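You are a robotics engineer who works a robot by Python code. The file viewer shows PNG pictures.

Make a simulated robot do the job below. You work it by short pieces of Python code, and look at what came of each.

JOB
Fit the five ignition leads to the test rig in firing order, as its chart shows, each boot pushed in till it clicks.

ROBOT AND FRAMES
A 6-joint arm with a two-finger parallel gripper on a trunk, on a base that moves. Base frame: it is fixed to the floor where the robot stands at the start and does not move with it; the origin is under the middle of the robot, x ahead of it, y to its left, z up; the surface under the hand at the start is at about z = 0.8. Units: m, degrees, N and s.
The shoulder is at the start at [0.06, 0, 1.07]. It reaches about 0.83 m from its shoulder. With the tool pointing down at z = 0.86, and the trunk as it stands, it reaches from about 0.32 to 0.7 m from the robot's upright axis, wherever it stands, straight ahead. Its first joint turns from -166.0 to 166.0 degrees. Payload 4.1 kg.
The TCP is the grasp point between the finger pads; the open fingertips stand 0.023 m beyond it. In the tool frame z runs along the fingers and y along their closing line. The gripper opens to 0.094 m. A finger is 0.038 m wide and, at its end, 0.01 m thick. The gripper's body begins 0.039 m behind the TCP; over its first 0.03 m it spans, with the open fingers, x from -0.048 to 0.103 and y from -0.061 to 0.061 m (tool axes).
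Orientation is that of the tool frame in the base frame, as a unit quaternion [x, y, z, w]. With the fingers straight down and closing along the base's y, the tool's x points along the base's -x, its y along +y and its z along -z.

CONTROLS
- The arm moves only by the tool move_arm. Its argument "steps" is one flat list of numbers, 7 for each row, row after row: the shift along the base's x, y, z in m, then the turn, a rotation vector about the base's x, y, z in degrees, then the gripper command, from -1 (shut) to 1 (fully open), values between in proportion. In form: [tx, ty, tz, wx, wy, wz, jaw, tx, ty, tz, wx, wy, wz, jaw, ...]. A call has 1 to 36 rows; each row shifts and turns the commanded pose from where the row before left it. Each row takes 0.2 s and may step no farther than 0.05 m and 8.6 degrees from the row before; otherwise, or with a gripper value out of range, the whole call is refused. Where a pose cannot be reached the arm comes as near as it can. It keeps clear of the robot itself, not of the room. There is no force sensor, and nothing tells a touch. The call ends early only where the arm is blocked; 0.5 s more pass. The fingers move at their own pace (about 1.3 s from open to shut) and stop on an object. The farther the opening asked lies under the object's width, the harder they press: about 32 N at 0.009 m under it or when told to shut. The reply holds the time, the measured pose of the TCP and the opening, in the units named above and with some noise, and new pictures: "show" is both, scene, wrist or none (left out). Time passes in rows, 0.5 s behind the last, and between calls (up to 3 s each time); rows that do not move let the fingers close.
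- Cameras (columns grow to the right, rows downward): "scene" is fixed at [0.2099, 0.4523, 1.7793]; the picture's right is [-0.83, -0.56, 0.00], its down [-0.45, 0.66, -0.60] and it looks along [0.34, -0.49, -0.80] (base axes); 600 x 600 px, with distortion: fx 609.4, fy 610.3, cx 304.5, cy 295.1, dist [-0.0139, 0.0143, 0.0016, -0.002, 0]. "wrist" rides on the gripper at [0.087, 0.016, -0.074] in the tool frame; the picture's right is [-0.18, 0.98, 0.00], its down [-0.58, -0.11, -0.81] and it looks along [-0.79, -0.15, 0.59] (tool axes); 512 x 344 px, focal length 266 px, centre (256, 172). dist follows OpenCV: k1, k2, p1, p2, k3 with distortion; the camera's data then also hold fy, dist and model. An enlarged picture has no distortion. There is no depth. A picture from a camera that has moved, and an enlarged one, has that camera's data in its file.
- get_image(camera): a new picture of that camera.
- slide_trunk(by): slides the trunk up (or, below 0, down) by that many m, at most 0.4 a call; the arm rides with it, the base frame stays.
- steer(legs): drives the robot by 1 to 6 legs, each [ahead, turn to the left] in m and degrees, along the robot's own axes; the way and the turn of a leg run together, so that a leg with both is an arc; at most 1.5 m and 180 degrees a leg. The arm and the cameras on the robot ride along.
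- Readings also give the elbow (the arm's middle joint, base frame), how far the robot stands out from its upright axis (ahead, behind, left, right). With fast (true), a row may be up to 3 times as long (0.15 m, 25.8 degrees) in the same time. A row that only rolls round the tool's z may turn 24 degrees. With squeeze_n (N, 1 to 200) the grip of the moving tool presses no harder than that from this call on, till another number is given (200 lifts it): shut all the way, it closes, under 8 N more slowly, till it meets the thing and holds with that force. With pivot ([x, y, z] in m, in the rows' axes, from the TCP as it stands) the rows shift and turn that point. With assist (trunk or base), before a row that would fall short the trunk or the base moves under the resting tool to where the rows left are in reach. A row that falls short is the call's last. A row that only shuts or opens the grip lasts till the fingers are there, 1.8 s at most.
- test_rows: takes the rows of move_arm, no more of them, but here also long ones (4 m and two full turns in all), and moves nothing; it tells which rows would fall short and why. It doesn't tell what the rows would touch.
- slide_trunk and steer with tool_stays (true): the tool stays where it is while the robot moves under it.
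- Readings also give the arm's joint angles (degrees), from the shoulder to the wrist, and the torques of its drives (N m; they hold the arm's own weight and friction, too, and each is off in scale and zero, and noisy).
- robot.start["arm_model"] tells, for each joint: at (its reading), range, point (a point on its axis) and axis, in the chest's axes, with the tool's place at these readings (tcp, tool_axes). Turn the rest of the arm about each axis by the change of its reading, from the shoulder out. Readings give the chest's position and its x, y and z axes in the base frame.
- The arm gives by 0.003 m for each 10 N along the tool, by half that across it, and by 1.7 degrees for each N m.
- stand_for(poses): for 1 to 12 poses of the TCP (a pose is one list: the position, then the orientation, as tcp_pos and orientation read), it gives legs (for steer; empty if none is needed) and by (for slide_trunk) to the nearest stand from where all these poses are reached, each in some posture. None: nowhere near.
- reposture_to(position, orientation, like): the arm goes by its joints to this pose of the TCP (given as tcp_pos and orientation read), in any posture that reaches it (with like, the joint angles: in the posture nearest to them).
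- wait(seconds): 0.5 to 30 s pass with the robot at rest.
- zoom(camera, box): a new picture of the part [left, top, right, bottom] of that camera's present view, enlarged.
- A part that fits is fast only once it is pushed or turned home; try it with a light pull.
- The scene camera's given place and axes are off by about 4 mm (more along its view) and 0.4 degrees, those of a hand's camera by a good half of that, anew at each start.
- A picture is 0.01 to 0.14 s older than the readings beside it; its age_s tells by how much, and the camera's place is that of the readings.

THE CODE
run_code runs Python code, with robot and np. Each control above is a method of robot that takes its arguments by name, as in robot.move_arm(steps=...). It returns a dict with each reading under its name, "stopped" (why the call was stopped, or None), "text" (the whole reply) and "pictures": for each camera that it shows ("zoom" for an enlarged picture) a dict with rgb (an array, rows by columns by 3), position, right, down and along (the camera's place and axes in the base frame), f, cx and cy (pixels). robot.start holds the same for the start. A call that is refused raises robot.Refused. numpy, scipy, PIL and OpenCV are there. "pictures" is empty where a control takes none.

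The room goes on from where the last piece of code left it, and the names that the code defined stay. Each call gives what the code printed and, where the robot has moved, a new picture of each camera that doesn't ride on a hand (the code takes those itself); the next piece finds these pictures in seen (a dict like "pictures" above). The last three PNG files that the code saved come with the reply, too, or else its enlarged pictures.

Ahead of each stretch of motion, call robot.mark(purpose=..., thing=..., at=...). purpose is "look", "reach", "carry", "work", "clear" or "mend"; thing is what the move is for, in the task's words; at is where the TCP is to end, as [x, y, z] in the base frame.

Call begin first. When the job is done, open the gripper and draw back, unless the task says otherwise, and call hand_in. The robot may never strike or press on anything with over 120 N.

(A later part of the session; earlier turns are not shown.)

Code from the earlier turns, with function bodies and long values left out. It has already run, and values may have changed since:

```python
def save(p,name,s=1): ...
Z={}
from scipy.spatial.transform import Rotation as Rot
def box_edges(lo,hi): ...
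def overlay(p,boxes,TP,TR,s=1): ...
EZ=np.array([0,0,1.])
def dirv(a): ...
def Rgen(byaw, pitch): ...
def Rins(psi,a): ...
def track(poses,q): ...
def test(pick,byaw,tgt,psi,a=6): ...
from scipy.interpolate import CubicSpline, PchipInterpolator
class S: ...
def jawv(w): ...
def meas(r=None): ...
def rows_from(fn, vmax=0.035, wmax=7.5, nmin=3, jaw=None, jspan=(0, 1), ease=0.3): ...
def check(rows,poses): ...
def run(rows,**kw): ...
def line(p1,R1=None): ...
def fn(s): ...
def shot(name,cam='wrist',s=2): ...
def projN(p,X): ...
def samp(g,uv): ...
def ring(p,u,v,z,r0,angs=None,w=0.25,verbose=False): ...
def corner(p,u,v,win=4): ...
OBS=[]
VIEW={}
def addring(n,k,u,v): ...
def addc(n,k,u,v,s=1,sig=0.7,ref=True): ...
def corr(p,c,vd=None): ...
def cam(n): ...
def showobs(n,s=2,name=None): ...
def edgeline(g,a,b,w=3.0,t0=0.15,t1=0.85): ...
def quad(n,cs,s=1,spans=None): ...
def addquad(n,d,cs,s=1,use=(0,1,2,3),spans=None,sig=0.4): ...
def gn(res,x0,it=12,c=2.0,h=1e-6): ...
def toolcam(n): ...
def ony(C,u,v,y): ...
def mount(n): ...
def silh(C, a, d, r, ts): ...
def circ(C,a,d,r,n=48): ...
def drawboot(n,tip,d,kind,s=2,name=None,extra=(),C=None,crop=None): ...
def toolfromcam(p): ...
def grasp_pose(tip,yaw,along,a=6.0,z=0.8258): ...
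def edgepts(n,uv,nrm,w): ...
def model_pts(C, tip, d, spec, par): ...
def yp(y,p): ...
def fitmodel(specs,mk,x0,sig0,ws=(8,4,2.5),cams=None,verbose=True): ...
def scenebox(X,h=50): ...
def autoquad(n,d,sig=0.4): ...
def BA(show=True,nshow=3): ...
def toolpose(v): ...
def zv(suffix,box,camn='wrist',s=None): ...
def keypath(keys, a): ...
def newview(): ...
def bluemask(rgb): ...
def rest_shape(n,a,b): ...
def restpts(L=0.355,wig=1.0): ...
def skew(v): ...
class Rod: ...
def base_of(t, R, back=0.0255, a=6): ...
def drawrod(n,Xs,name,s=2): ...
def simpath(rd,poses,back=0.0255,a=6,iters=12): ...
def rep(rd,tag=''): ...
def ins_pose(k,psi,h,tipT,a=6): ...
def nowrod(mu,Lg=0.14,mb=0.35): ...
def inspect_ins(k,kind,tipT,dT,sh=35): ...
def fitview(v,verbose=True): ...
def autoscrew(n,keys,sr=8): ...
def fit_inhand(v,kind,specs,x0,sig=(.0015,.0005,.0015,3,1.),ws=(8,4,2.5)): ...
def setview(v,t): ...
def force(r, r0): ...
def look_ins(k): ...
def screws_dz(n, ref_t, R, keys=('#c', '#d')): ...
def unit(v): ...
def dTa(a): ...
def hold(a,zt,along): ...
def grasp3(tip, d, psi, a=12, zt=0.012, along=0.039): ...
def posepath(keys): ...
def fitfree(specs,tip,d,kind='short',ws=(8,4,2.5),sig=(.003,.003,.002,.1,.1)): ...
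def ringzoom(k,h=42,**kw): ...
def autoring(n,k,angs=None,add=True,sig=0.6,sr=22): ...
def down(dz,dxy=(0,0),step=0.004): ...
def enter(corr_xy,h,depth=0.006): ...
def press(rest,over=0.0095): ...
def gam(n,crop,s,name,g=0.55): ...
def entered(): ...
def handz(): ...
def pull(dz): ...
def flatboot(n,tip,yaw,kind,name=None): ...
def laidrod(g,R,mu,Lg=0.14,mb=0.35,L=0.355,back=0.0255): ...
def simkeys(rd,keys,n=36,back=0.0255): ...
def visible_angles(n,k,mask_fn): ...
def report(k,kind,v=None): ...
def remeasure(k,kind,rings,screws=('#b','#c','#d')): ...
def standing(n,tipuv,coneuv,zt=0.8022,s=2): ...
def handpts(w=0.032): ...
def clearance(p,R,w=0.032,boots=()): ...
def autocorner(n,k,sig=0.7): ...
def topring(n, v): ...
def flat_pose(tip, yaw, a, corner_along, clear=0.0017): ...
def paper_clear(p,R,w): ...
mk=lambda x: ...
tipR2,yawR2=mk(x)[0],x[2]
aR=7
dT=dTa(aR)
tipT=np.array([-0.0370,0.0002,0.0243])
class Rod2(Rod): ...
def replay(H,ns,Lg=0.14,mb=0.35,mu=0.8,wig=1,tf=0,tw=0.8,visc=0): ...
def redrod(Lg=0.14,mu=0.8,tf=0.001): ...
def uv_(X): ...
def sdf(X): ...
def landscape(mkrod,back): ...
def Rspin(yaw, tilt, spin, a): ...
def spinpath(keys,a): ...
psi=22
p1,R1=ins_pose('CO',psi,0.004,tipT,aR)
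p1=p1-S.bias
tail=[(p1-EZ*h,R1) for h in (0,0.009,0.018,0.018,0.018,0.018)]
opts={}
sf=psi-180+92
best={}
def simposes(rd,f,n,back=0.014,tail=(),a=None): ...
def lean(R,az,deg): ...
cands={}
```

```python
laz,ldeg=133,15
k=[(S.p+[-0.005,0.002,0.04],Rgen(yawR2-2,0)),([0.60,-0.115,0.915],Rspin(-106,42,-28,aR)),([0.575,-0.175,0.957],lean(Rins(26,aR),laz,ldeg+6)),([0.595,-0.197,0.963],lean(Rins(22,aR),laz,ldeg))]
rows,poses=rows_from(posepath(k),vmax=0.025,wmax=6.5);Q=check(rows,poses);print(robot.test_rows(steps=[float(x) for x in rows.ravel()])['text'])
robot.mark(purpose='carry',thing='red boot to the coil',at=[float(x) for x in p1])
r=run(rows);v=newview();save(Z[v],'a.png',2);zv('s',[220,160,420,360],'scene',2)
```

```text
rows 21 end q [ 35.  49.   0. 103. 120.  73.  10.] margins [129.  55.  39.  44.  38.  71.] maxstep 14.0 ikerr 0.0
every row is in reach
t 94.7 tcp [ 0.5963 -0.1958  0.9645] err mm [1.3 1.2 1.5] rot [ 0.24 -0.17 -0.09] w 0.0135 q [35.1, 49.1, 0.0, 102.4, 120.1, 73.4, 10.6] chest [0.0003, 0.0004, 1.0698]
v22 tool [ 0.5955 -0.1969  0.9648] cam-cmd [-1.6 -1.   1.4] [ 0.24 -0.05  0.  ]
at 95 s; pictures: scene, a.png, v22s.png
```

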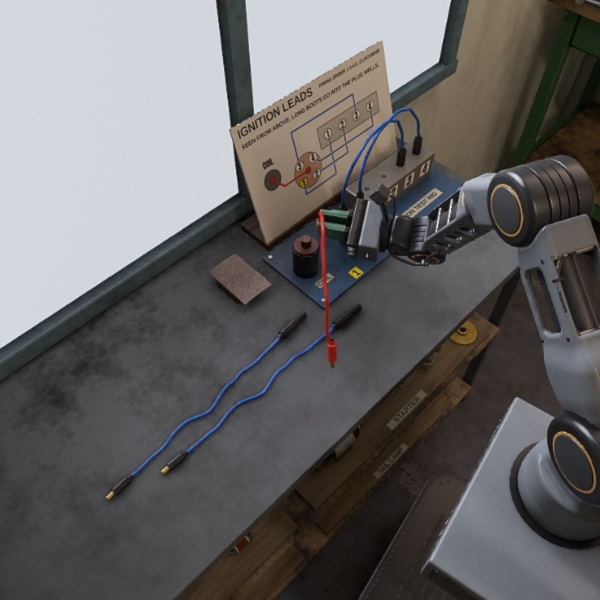

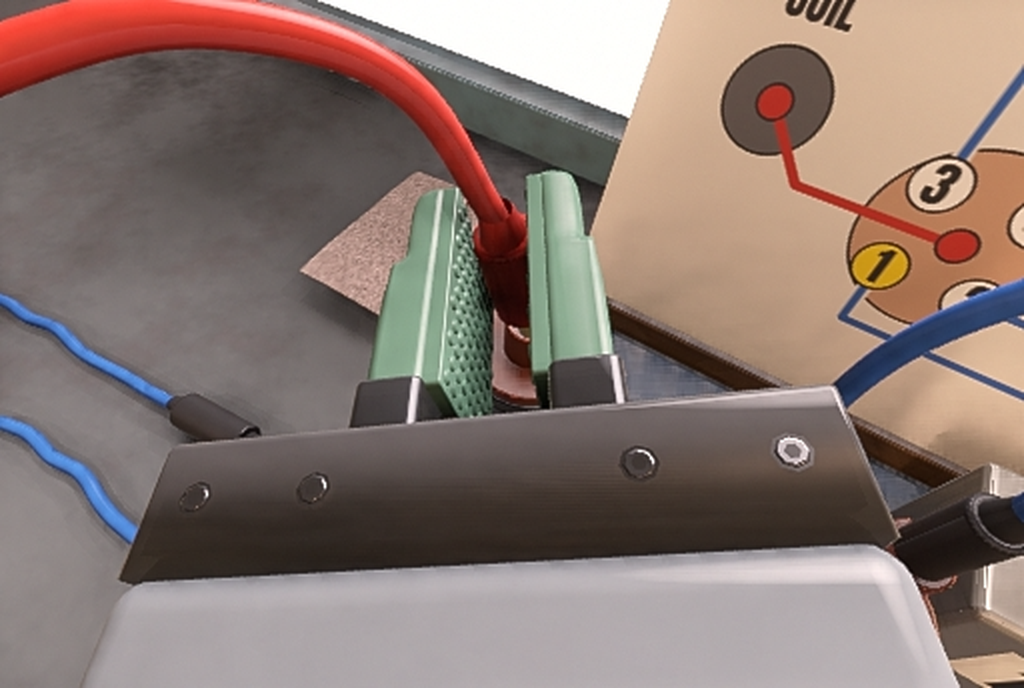

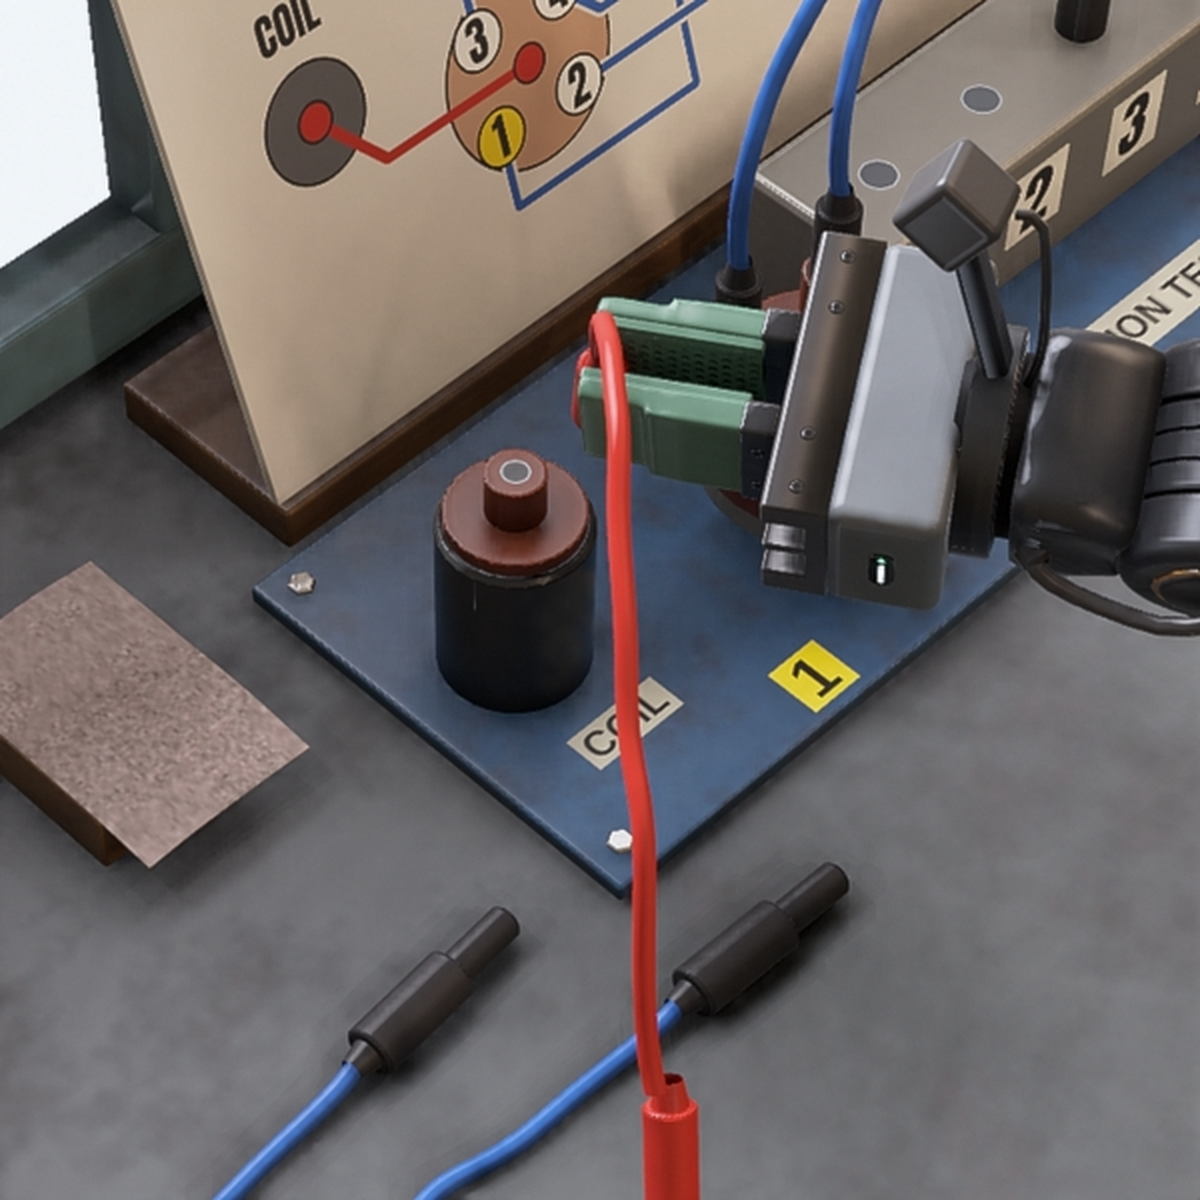

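```python
psi=20;S.bias=np.array([0.0008,-0.0002,0.002]);p1,R1=ins_pose('CO',psi,0.0045,tipT,aR);p1=p1-S.bias
rows,poses=rows_from(posepath([(p1+[-0.006,-0.002,0.013],lean(R1,133,3)),(p1+[0,0,0.006],R1)]),vmax=0.015,wmax=4);check(rows,poses)
print([round(float(sdf(np.array([p+R@tipT])).min())*1000) for p,R in poses])
r=run(np.vstack([rows,down(-0.006,step=0.003)]));rfree=r;v=newview();inspect_ins('CO','short',tipT,dT)
```

```text
rows 6 end q [ 33.  51.   0.  97. 119.  65.  28.] margins [129.  67.  45.  43.  42. 144.] maxstep 4.0 ikerr 0.0
[29, 25, 21, 17, 11, 8]
t 99.9 tcp [ 0.629  -0.1973  0.9429] err mm [ 2.3  0.1 -0.1] rot [-0.24 -0.04  0.1 ] w 0.0135 q [32.6, 52.3, 0.0, 95.8, 119.5, 65.0, 27.4] chest [0.0004, 0.0003, 1.0698]
v23 tool [ 0.6279 -0.1982  0.9441] cam-cmd [ 0.1 -3.1  1.2] [-0.2   0.08  0.03]
tip - socket mm [ 0.27 -0.74  3.5 ] axis [-0.0014 -0.0035 -1.    ]
at 100 s; pictures: scene, a.png, b.png, c.png
```

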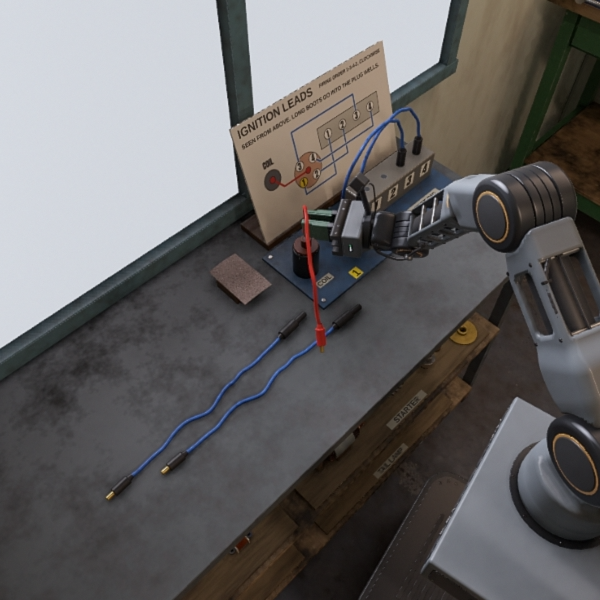

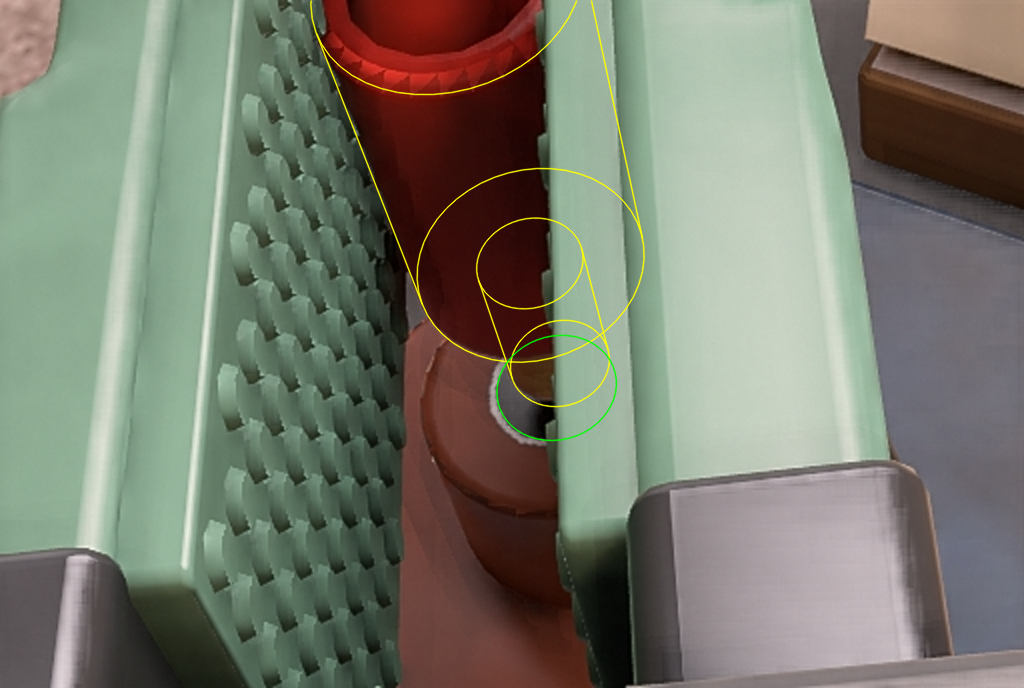

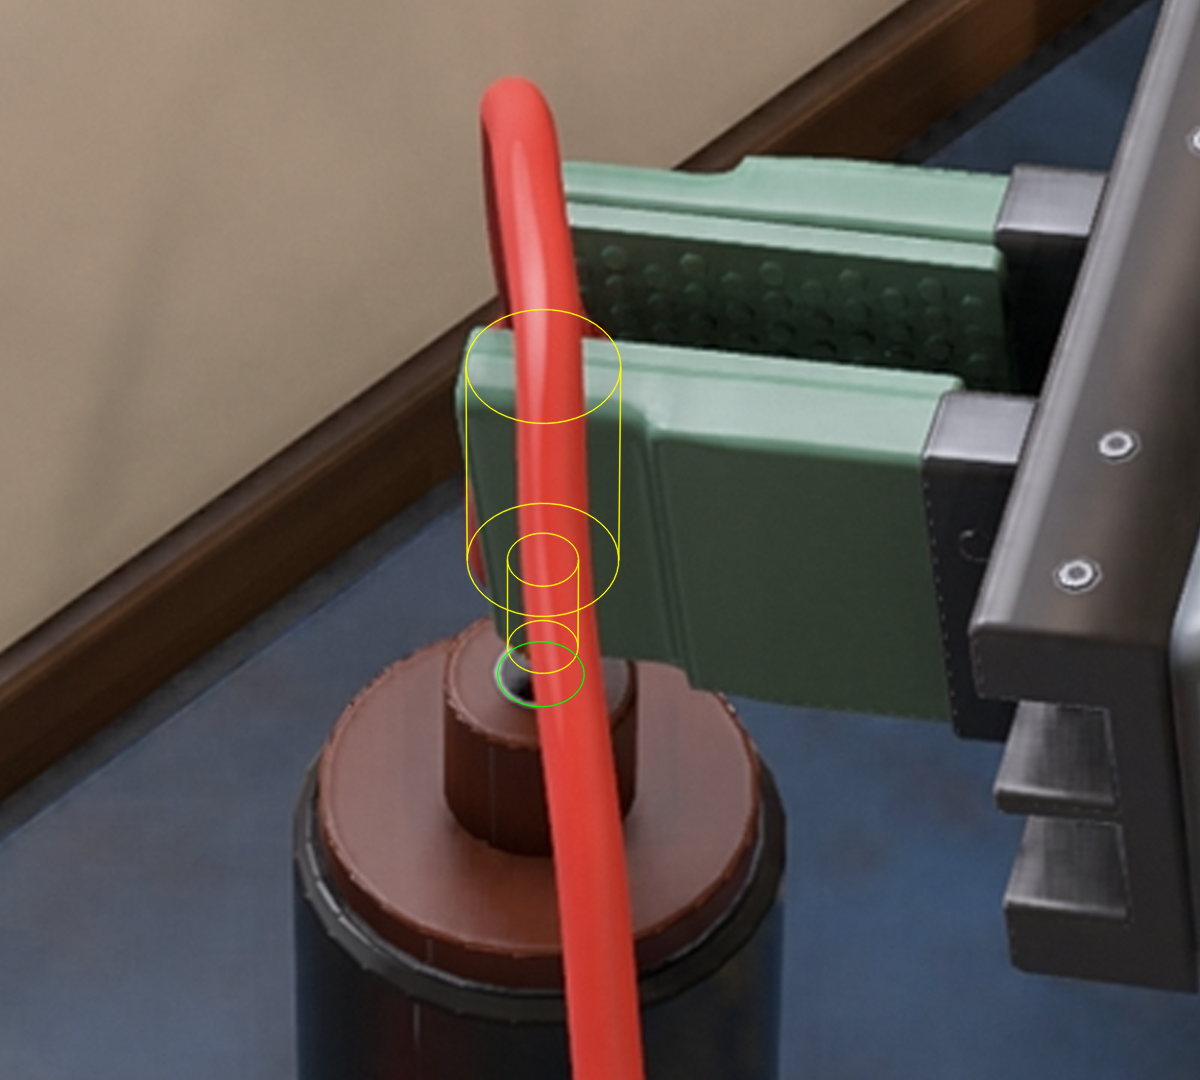

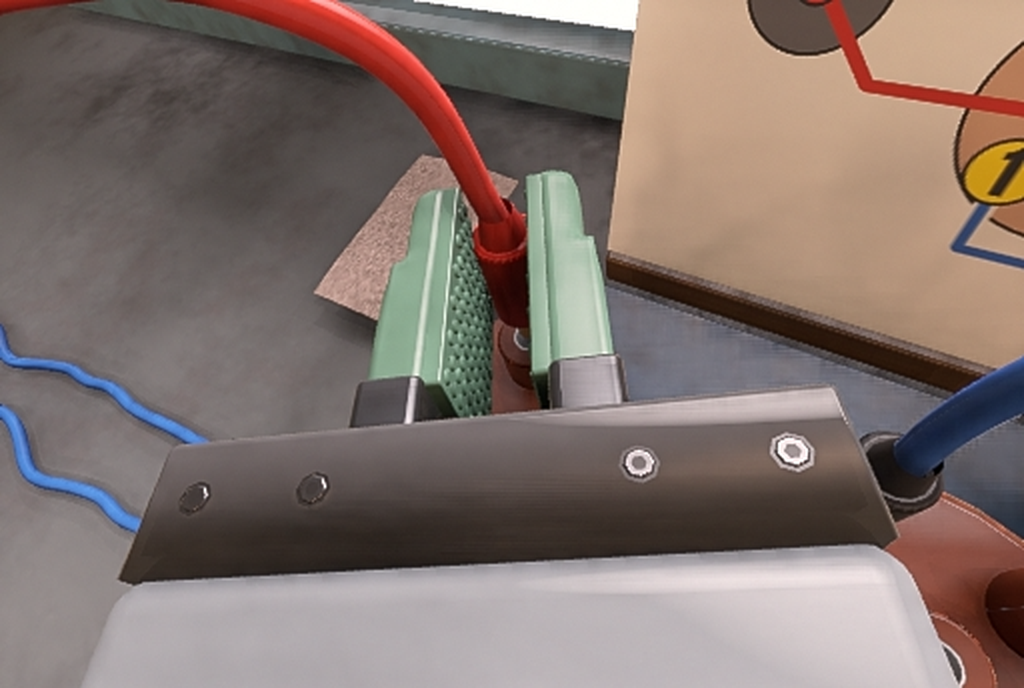

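```python
import inspect
print([ (o[0],o[1]) for o in OBS if VIEW[o[0]][1]=='v23'])
e=report('CO','short','v23');save(Z['v23h'],'c.png',2)
```

```text
[]
tip - socket mm [ 0.27 -0.74  3.5 ] axis [-0.0014 -0.0035 -1.    ] bias [ 1.14 -0.81  1.05]
at 100 s; pictures: a.png, b.png, c.png
```

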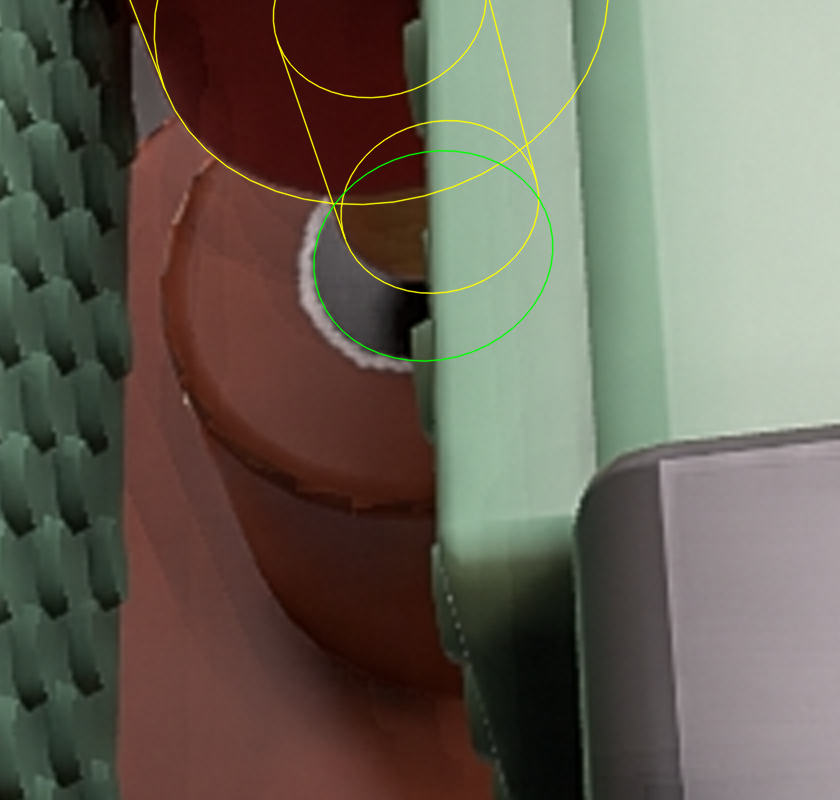

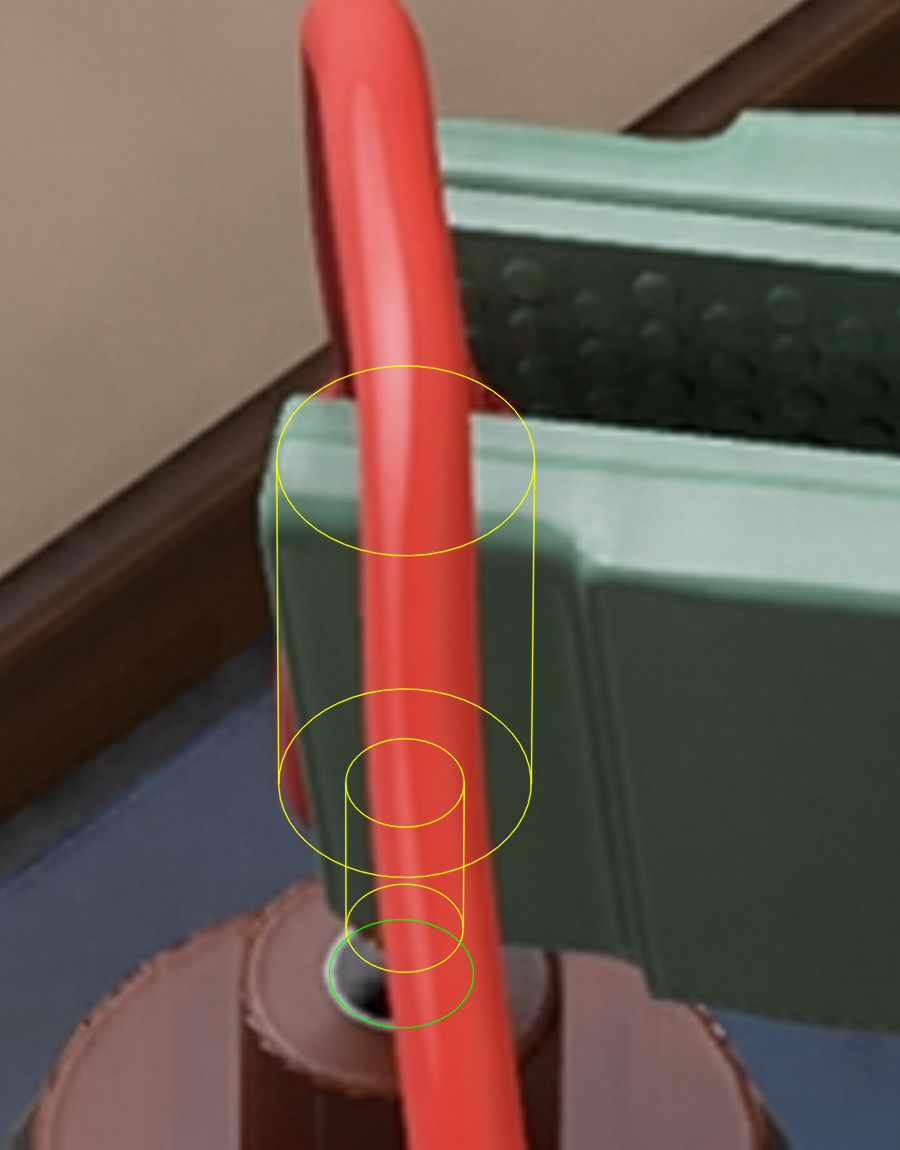

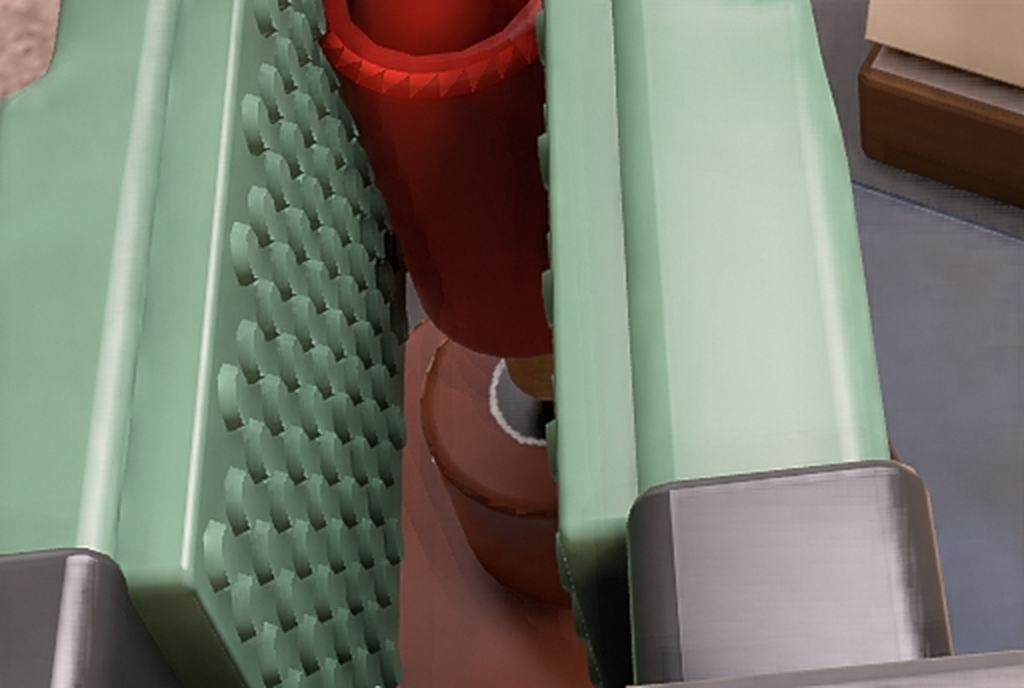

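```python
ang=visible_angles('v23h','CO',lambda uv:(uv[:,0]<272)&(uv[:,1]>186));print(ang)
autoring('v23h','CO',ang,sr=8)
addc('v23t','#c',1117+360,444+360,3,0.7,False);addc('v23t','#d',1077+360,574+360,3,0.7,False)
fitview('v23')
e=report('CO','short','v23')
ang=visible_angles('v23t','CO',lambda uv:(uv[:,0]<294));print(ang)
autoring('v23t','CO',ang,add=False,sr=4)
```

```text
[ 87  90  93  96  99 102 105 108 111 114 117 120 123 126 129 132 135 138 141 144 147 150 153 156 159 162 165 168 171 174 177 180 183]
ring [276.76 194.78] r 4.72 n 33 rms 0.055
    v23h CO shift mm [-0.24  0.16  0.  ]
view v23 [ 0.08 -0.27  0.33] [0.   0.01 0.  ] res [-0.   0.1 -0.   0.1  0.1  0.1] true-cmd [ 1.22 -1.07  1.38]
tip - socket mm [ 0.36 -1.    3.83] axis [-0.0015 -0.0035 -1.    ] bias [ 1.22 -1.07  1.38]
[  0   3   6   9  12  15  18  21  24  27  30  33  36  39  42  45  48  51  54  57  60  63  66  69  72  75  78  81  84  87  90  93  96 333 336 339 342 345 348
 351 354 357]
ring [301.01 344.29] r 4.83 n 37 rms 0.089
    v23t CO shift mm [-0.08 -0.28  0.  ]
at 100 s; pictures: a.png, b.png
```

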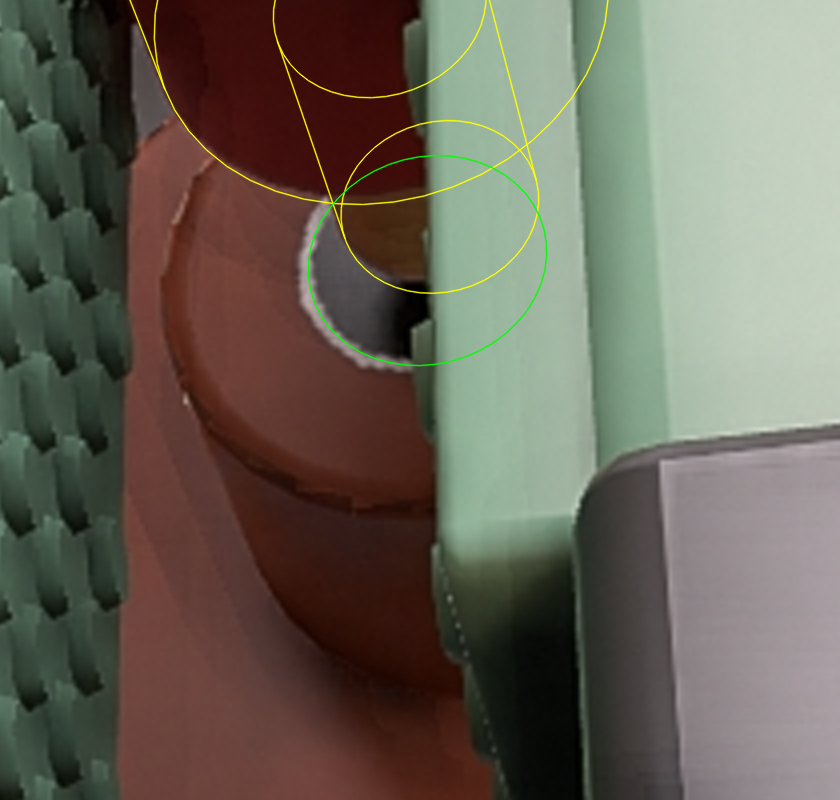

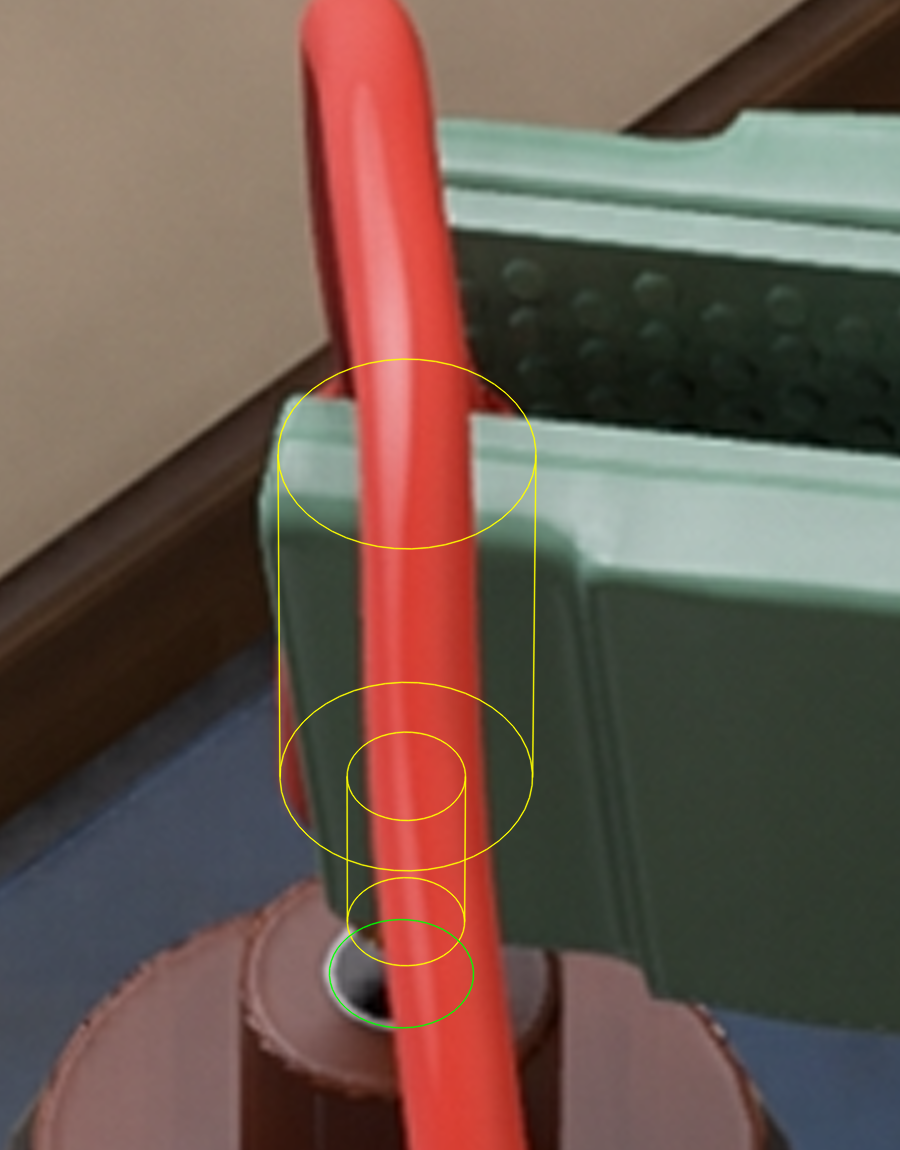

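```python
S.bias=toolpose('v23')[0]-S.p
robot.mark(purpose='work',thing='red ignition lead boot into the coil tower',at=[float(x) for x in S.p+[-e[0],-e[1],-e[2]-0.0138]])
ok=enter(-e[:2],e[2],0.006)
if ok:
    press(0.0138-0.006,0.008)
print(ok,handz());look_ins('CO')
```

```text
t 101.0 tcp [ 0.6266 -0.1958  0.9368] err mm [0.2 0.6 3.6] rot [-0.23 -0.21 -0.24] w 0.0135 q [32.5, 53.4, 0.0, 95.6, 120.2, 65.6, 26.4] chest [0.0002, 0.0003, 1.0699]
entered? F [-2.5  2.1 -2.5] lag mm 2.2
t 102.1 tcp [ 0.6272 -0.197   0.9257] err mm [ 0.5 -0.6  8.3] rot [ 0.06 -0.82 -0.09] w 0.0135 q [32.6, 55.6, 0.0, 94.4, 120.7, 66.6, 25.5] chest [-0.0028, 0.0006, 1.0701]
pressed F [  0.7  -0.1 -19.2] lag mm 6.9 over 8.0
True 0.9263871478074884
at 103 s; pictures: scene, c.png, b.png
```

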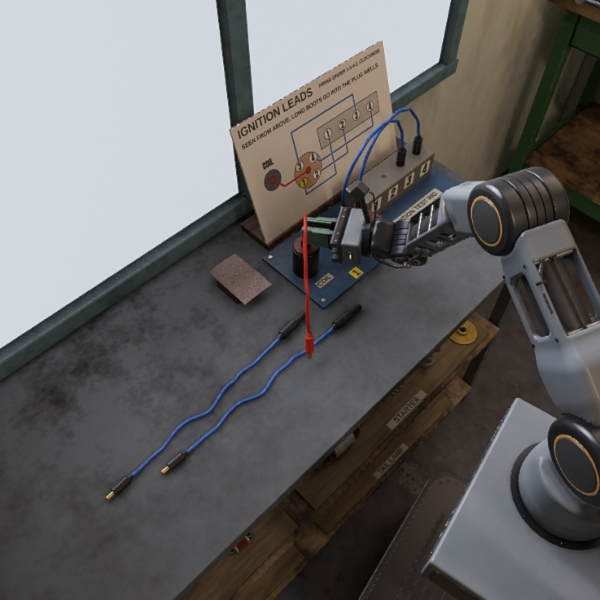

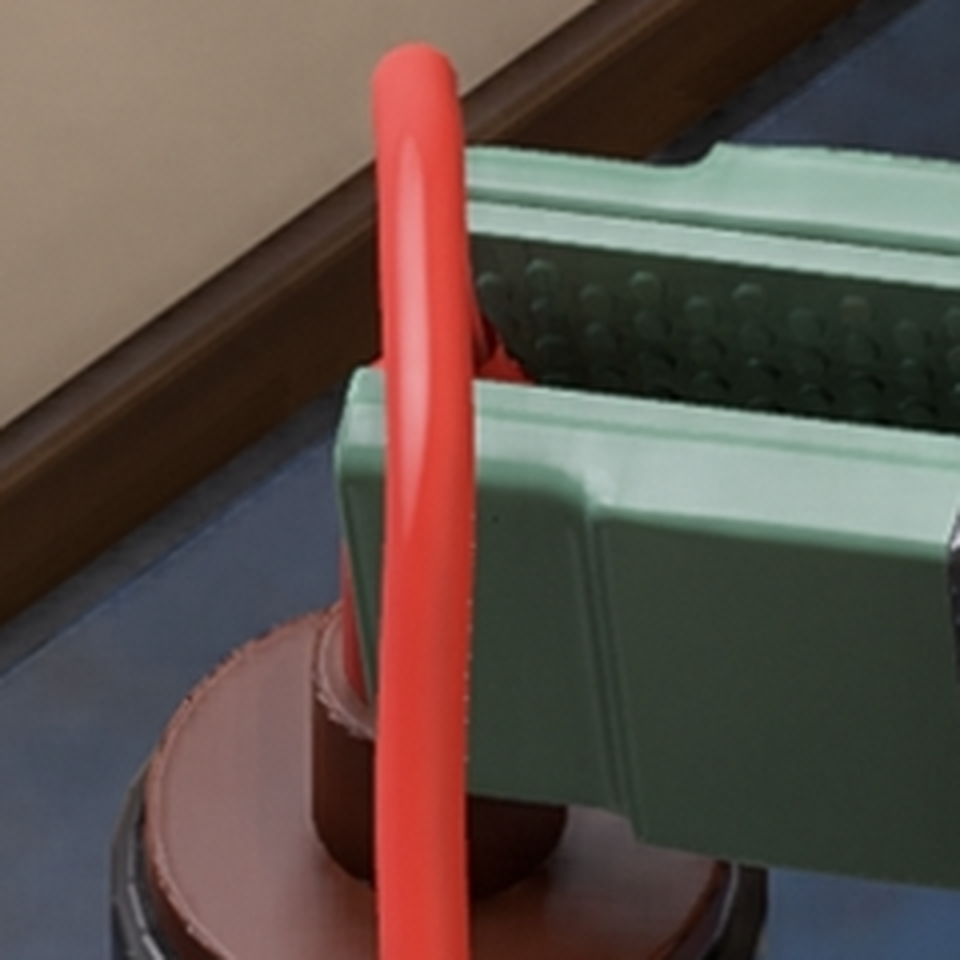

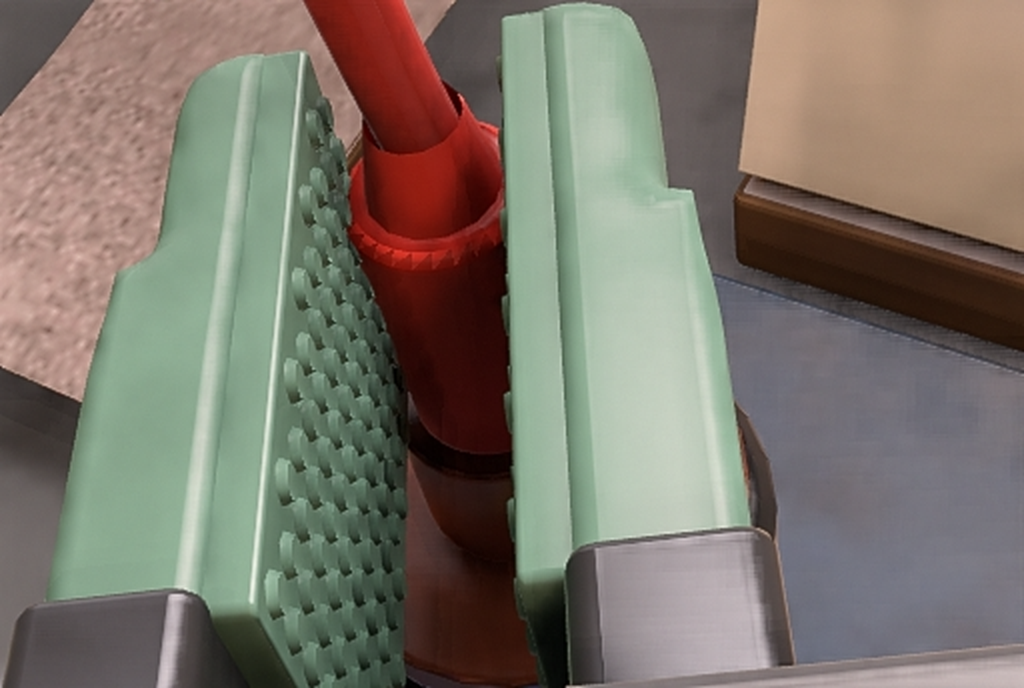

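```python
robot.mark(purpose='work',thing='light pull on the red boot in the coil',at=[float(x) for x in S.p+[0,0,0.0118]])
pull(0.0118);print(handz());look_ins('CO')
n=zv('f',[270,300,350,380],'scene',2)
```

```text
t 104.1 tcp [ 0.6273 -0.1964  0.9256] err mm [ 0.9  0.  -3.6] rot [-0.07  0.4  -0.01] w 0.0135 q [32.6, 54.5, 0.0, 95.1, 120.0, 65.4, 26.3] chest [0.0005, -0.0007, 1.0706]
pull F [-6.4  2.2 13. ]
0.9277037774651472
at 106 s; pictures: scene, c.png, b.png, v23f.png
```

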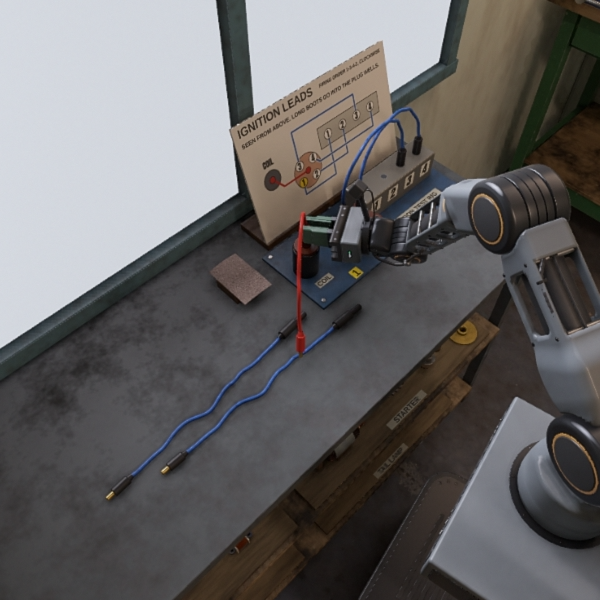

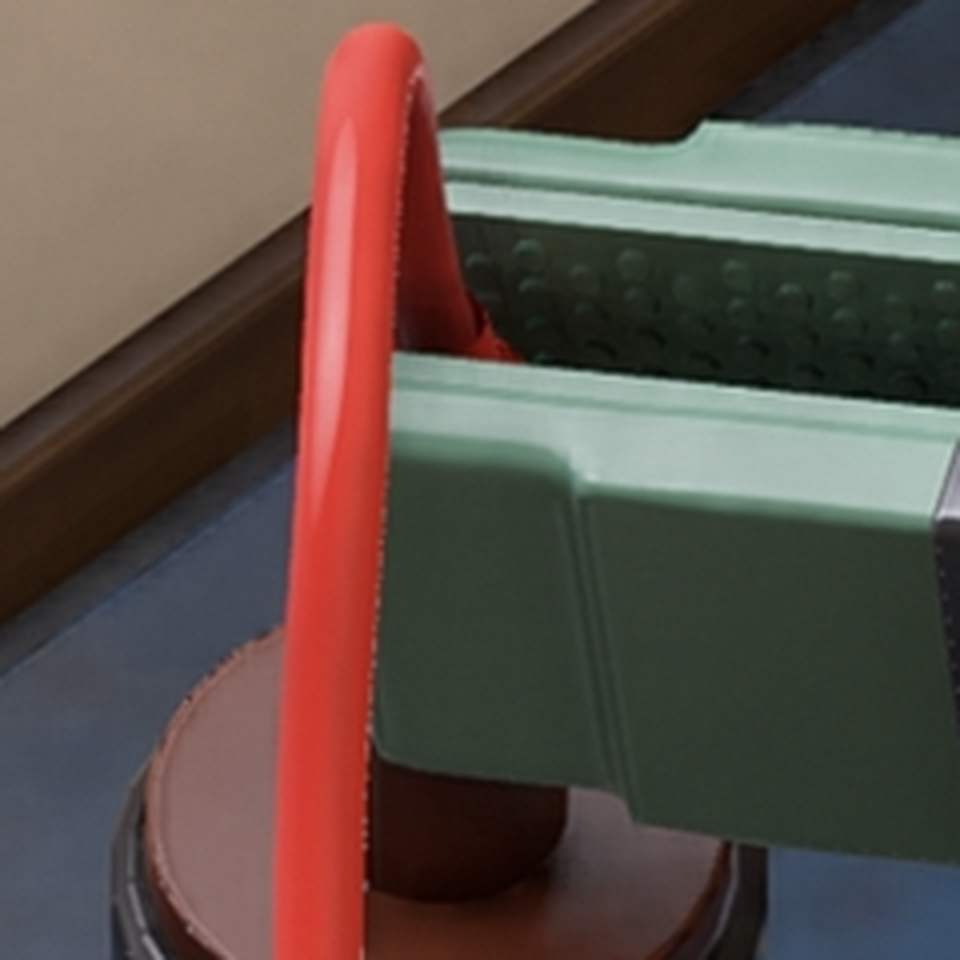

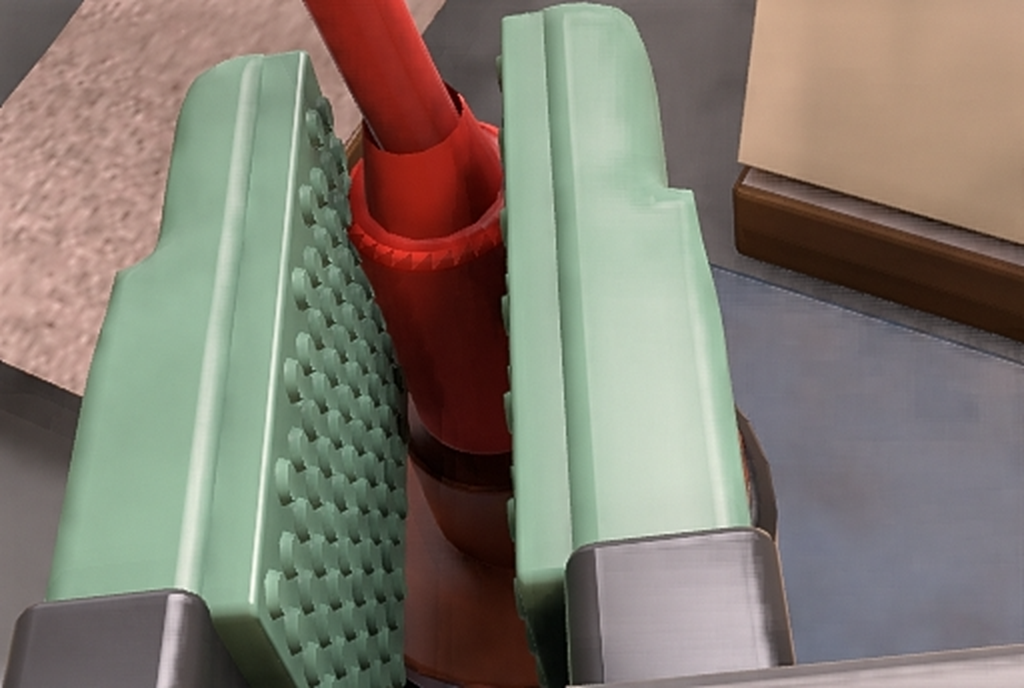

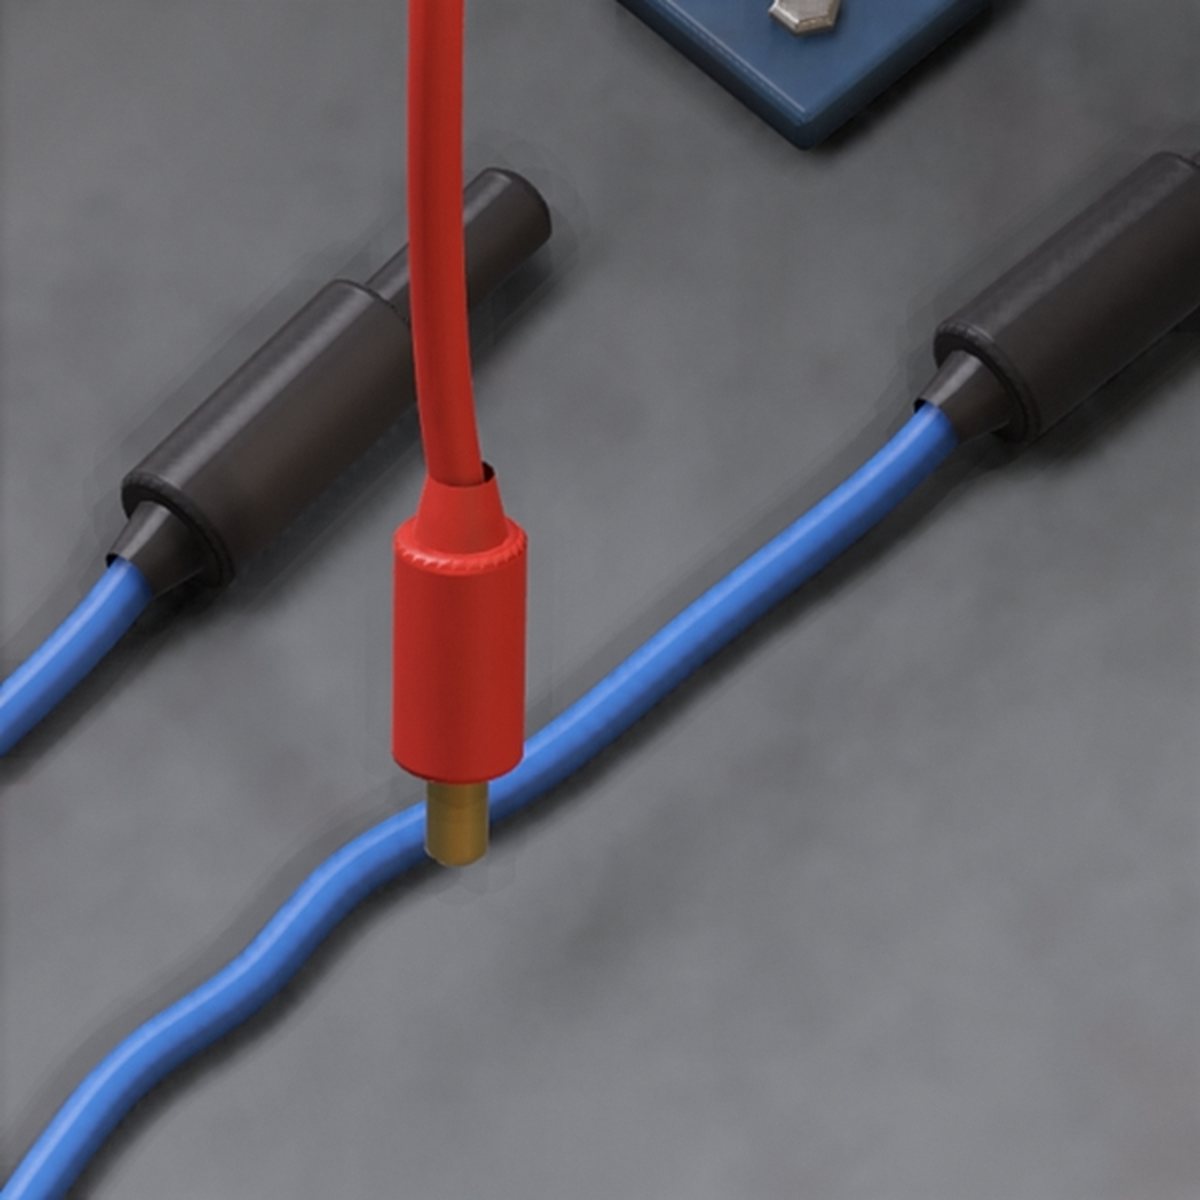

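```python
n=zv('g',[270,300,350,380],'scene',2)
print(S.p,S.bias,meas()[0])
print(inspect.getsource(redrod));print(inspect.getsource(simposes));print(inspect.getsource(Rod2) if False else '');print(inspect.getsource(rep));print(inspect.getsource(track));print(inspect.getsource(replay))
```

```text
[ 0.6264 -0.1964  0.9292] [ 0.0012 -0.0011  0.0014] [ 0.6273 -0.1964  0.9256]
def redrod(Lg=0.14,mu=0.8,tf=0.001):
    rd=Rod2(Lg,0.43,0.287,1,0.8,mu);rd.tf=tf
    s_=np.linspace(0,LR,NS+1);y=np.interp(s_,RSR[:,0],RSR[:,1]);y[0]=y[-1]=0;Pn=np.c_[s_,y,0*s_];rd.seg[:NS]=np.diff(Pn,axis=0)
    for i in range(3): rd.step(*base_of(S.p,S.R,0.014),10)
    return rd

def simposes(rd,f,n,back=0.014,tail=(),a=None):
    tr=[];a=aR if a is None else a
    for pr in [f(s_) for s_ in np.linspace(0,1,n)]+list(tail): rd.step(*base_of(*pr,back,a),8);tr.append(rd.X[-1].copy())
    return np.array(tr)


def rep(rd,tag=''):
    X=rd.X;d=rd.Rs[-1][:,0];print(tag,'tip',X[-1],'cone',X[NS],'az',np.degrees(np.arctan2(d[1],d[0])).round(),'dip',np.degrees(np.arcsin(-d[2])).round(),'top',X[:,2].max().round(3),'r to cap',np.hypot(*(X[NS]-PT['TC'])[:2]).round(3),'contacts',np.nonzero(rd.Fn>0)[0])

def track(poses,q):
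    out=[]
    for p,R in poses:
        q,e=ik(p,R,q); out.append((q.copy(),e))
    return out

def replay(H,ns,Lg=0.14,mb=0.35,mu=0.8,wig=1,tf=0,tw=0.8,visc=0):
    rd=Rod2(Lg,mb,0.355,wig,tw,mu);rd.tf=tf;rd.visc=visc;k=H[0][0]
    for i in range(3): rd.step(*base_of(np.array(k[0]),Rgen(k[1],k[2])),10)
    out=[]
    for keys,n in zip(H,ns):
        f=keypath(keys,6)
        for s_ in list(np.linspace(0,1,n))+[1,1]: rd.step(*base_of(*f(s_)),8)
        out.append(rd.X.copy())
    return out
at 109 s; pictures: v23g.png
```

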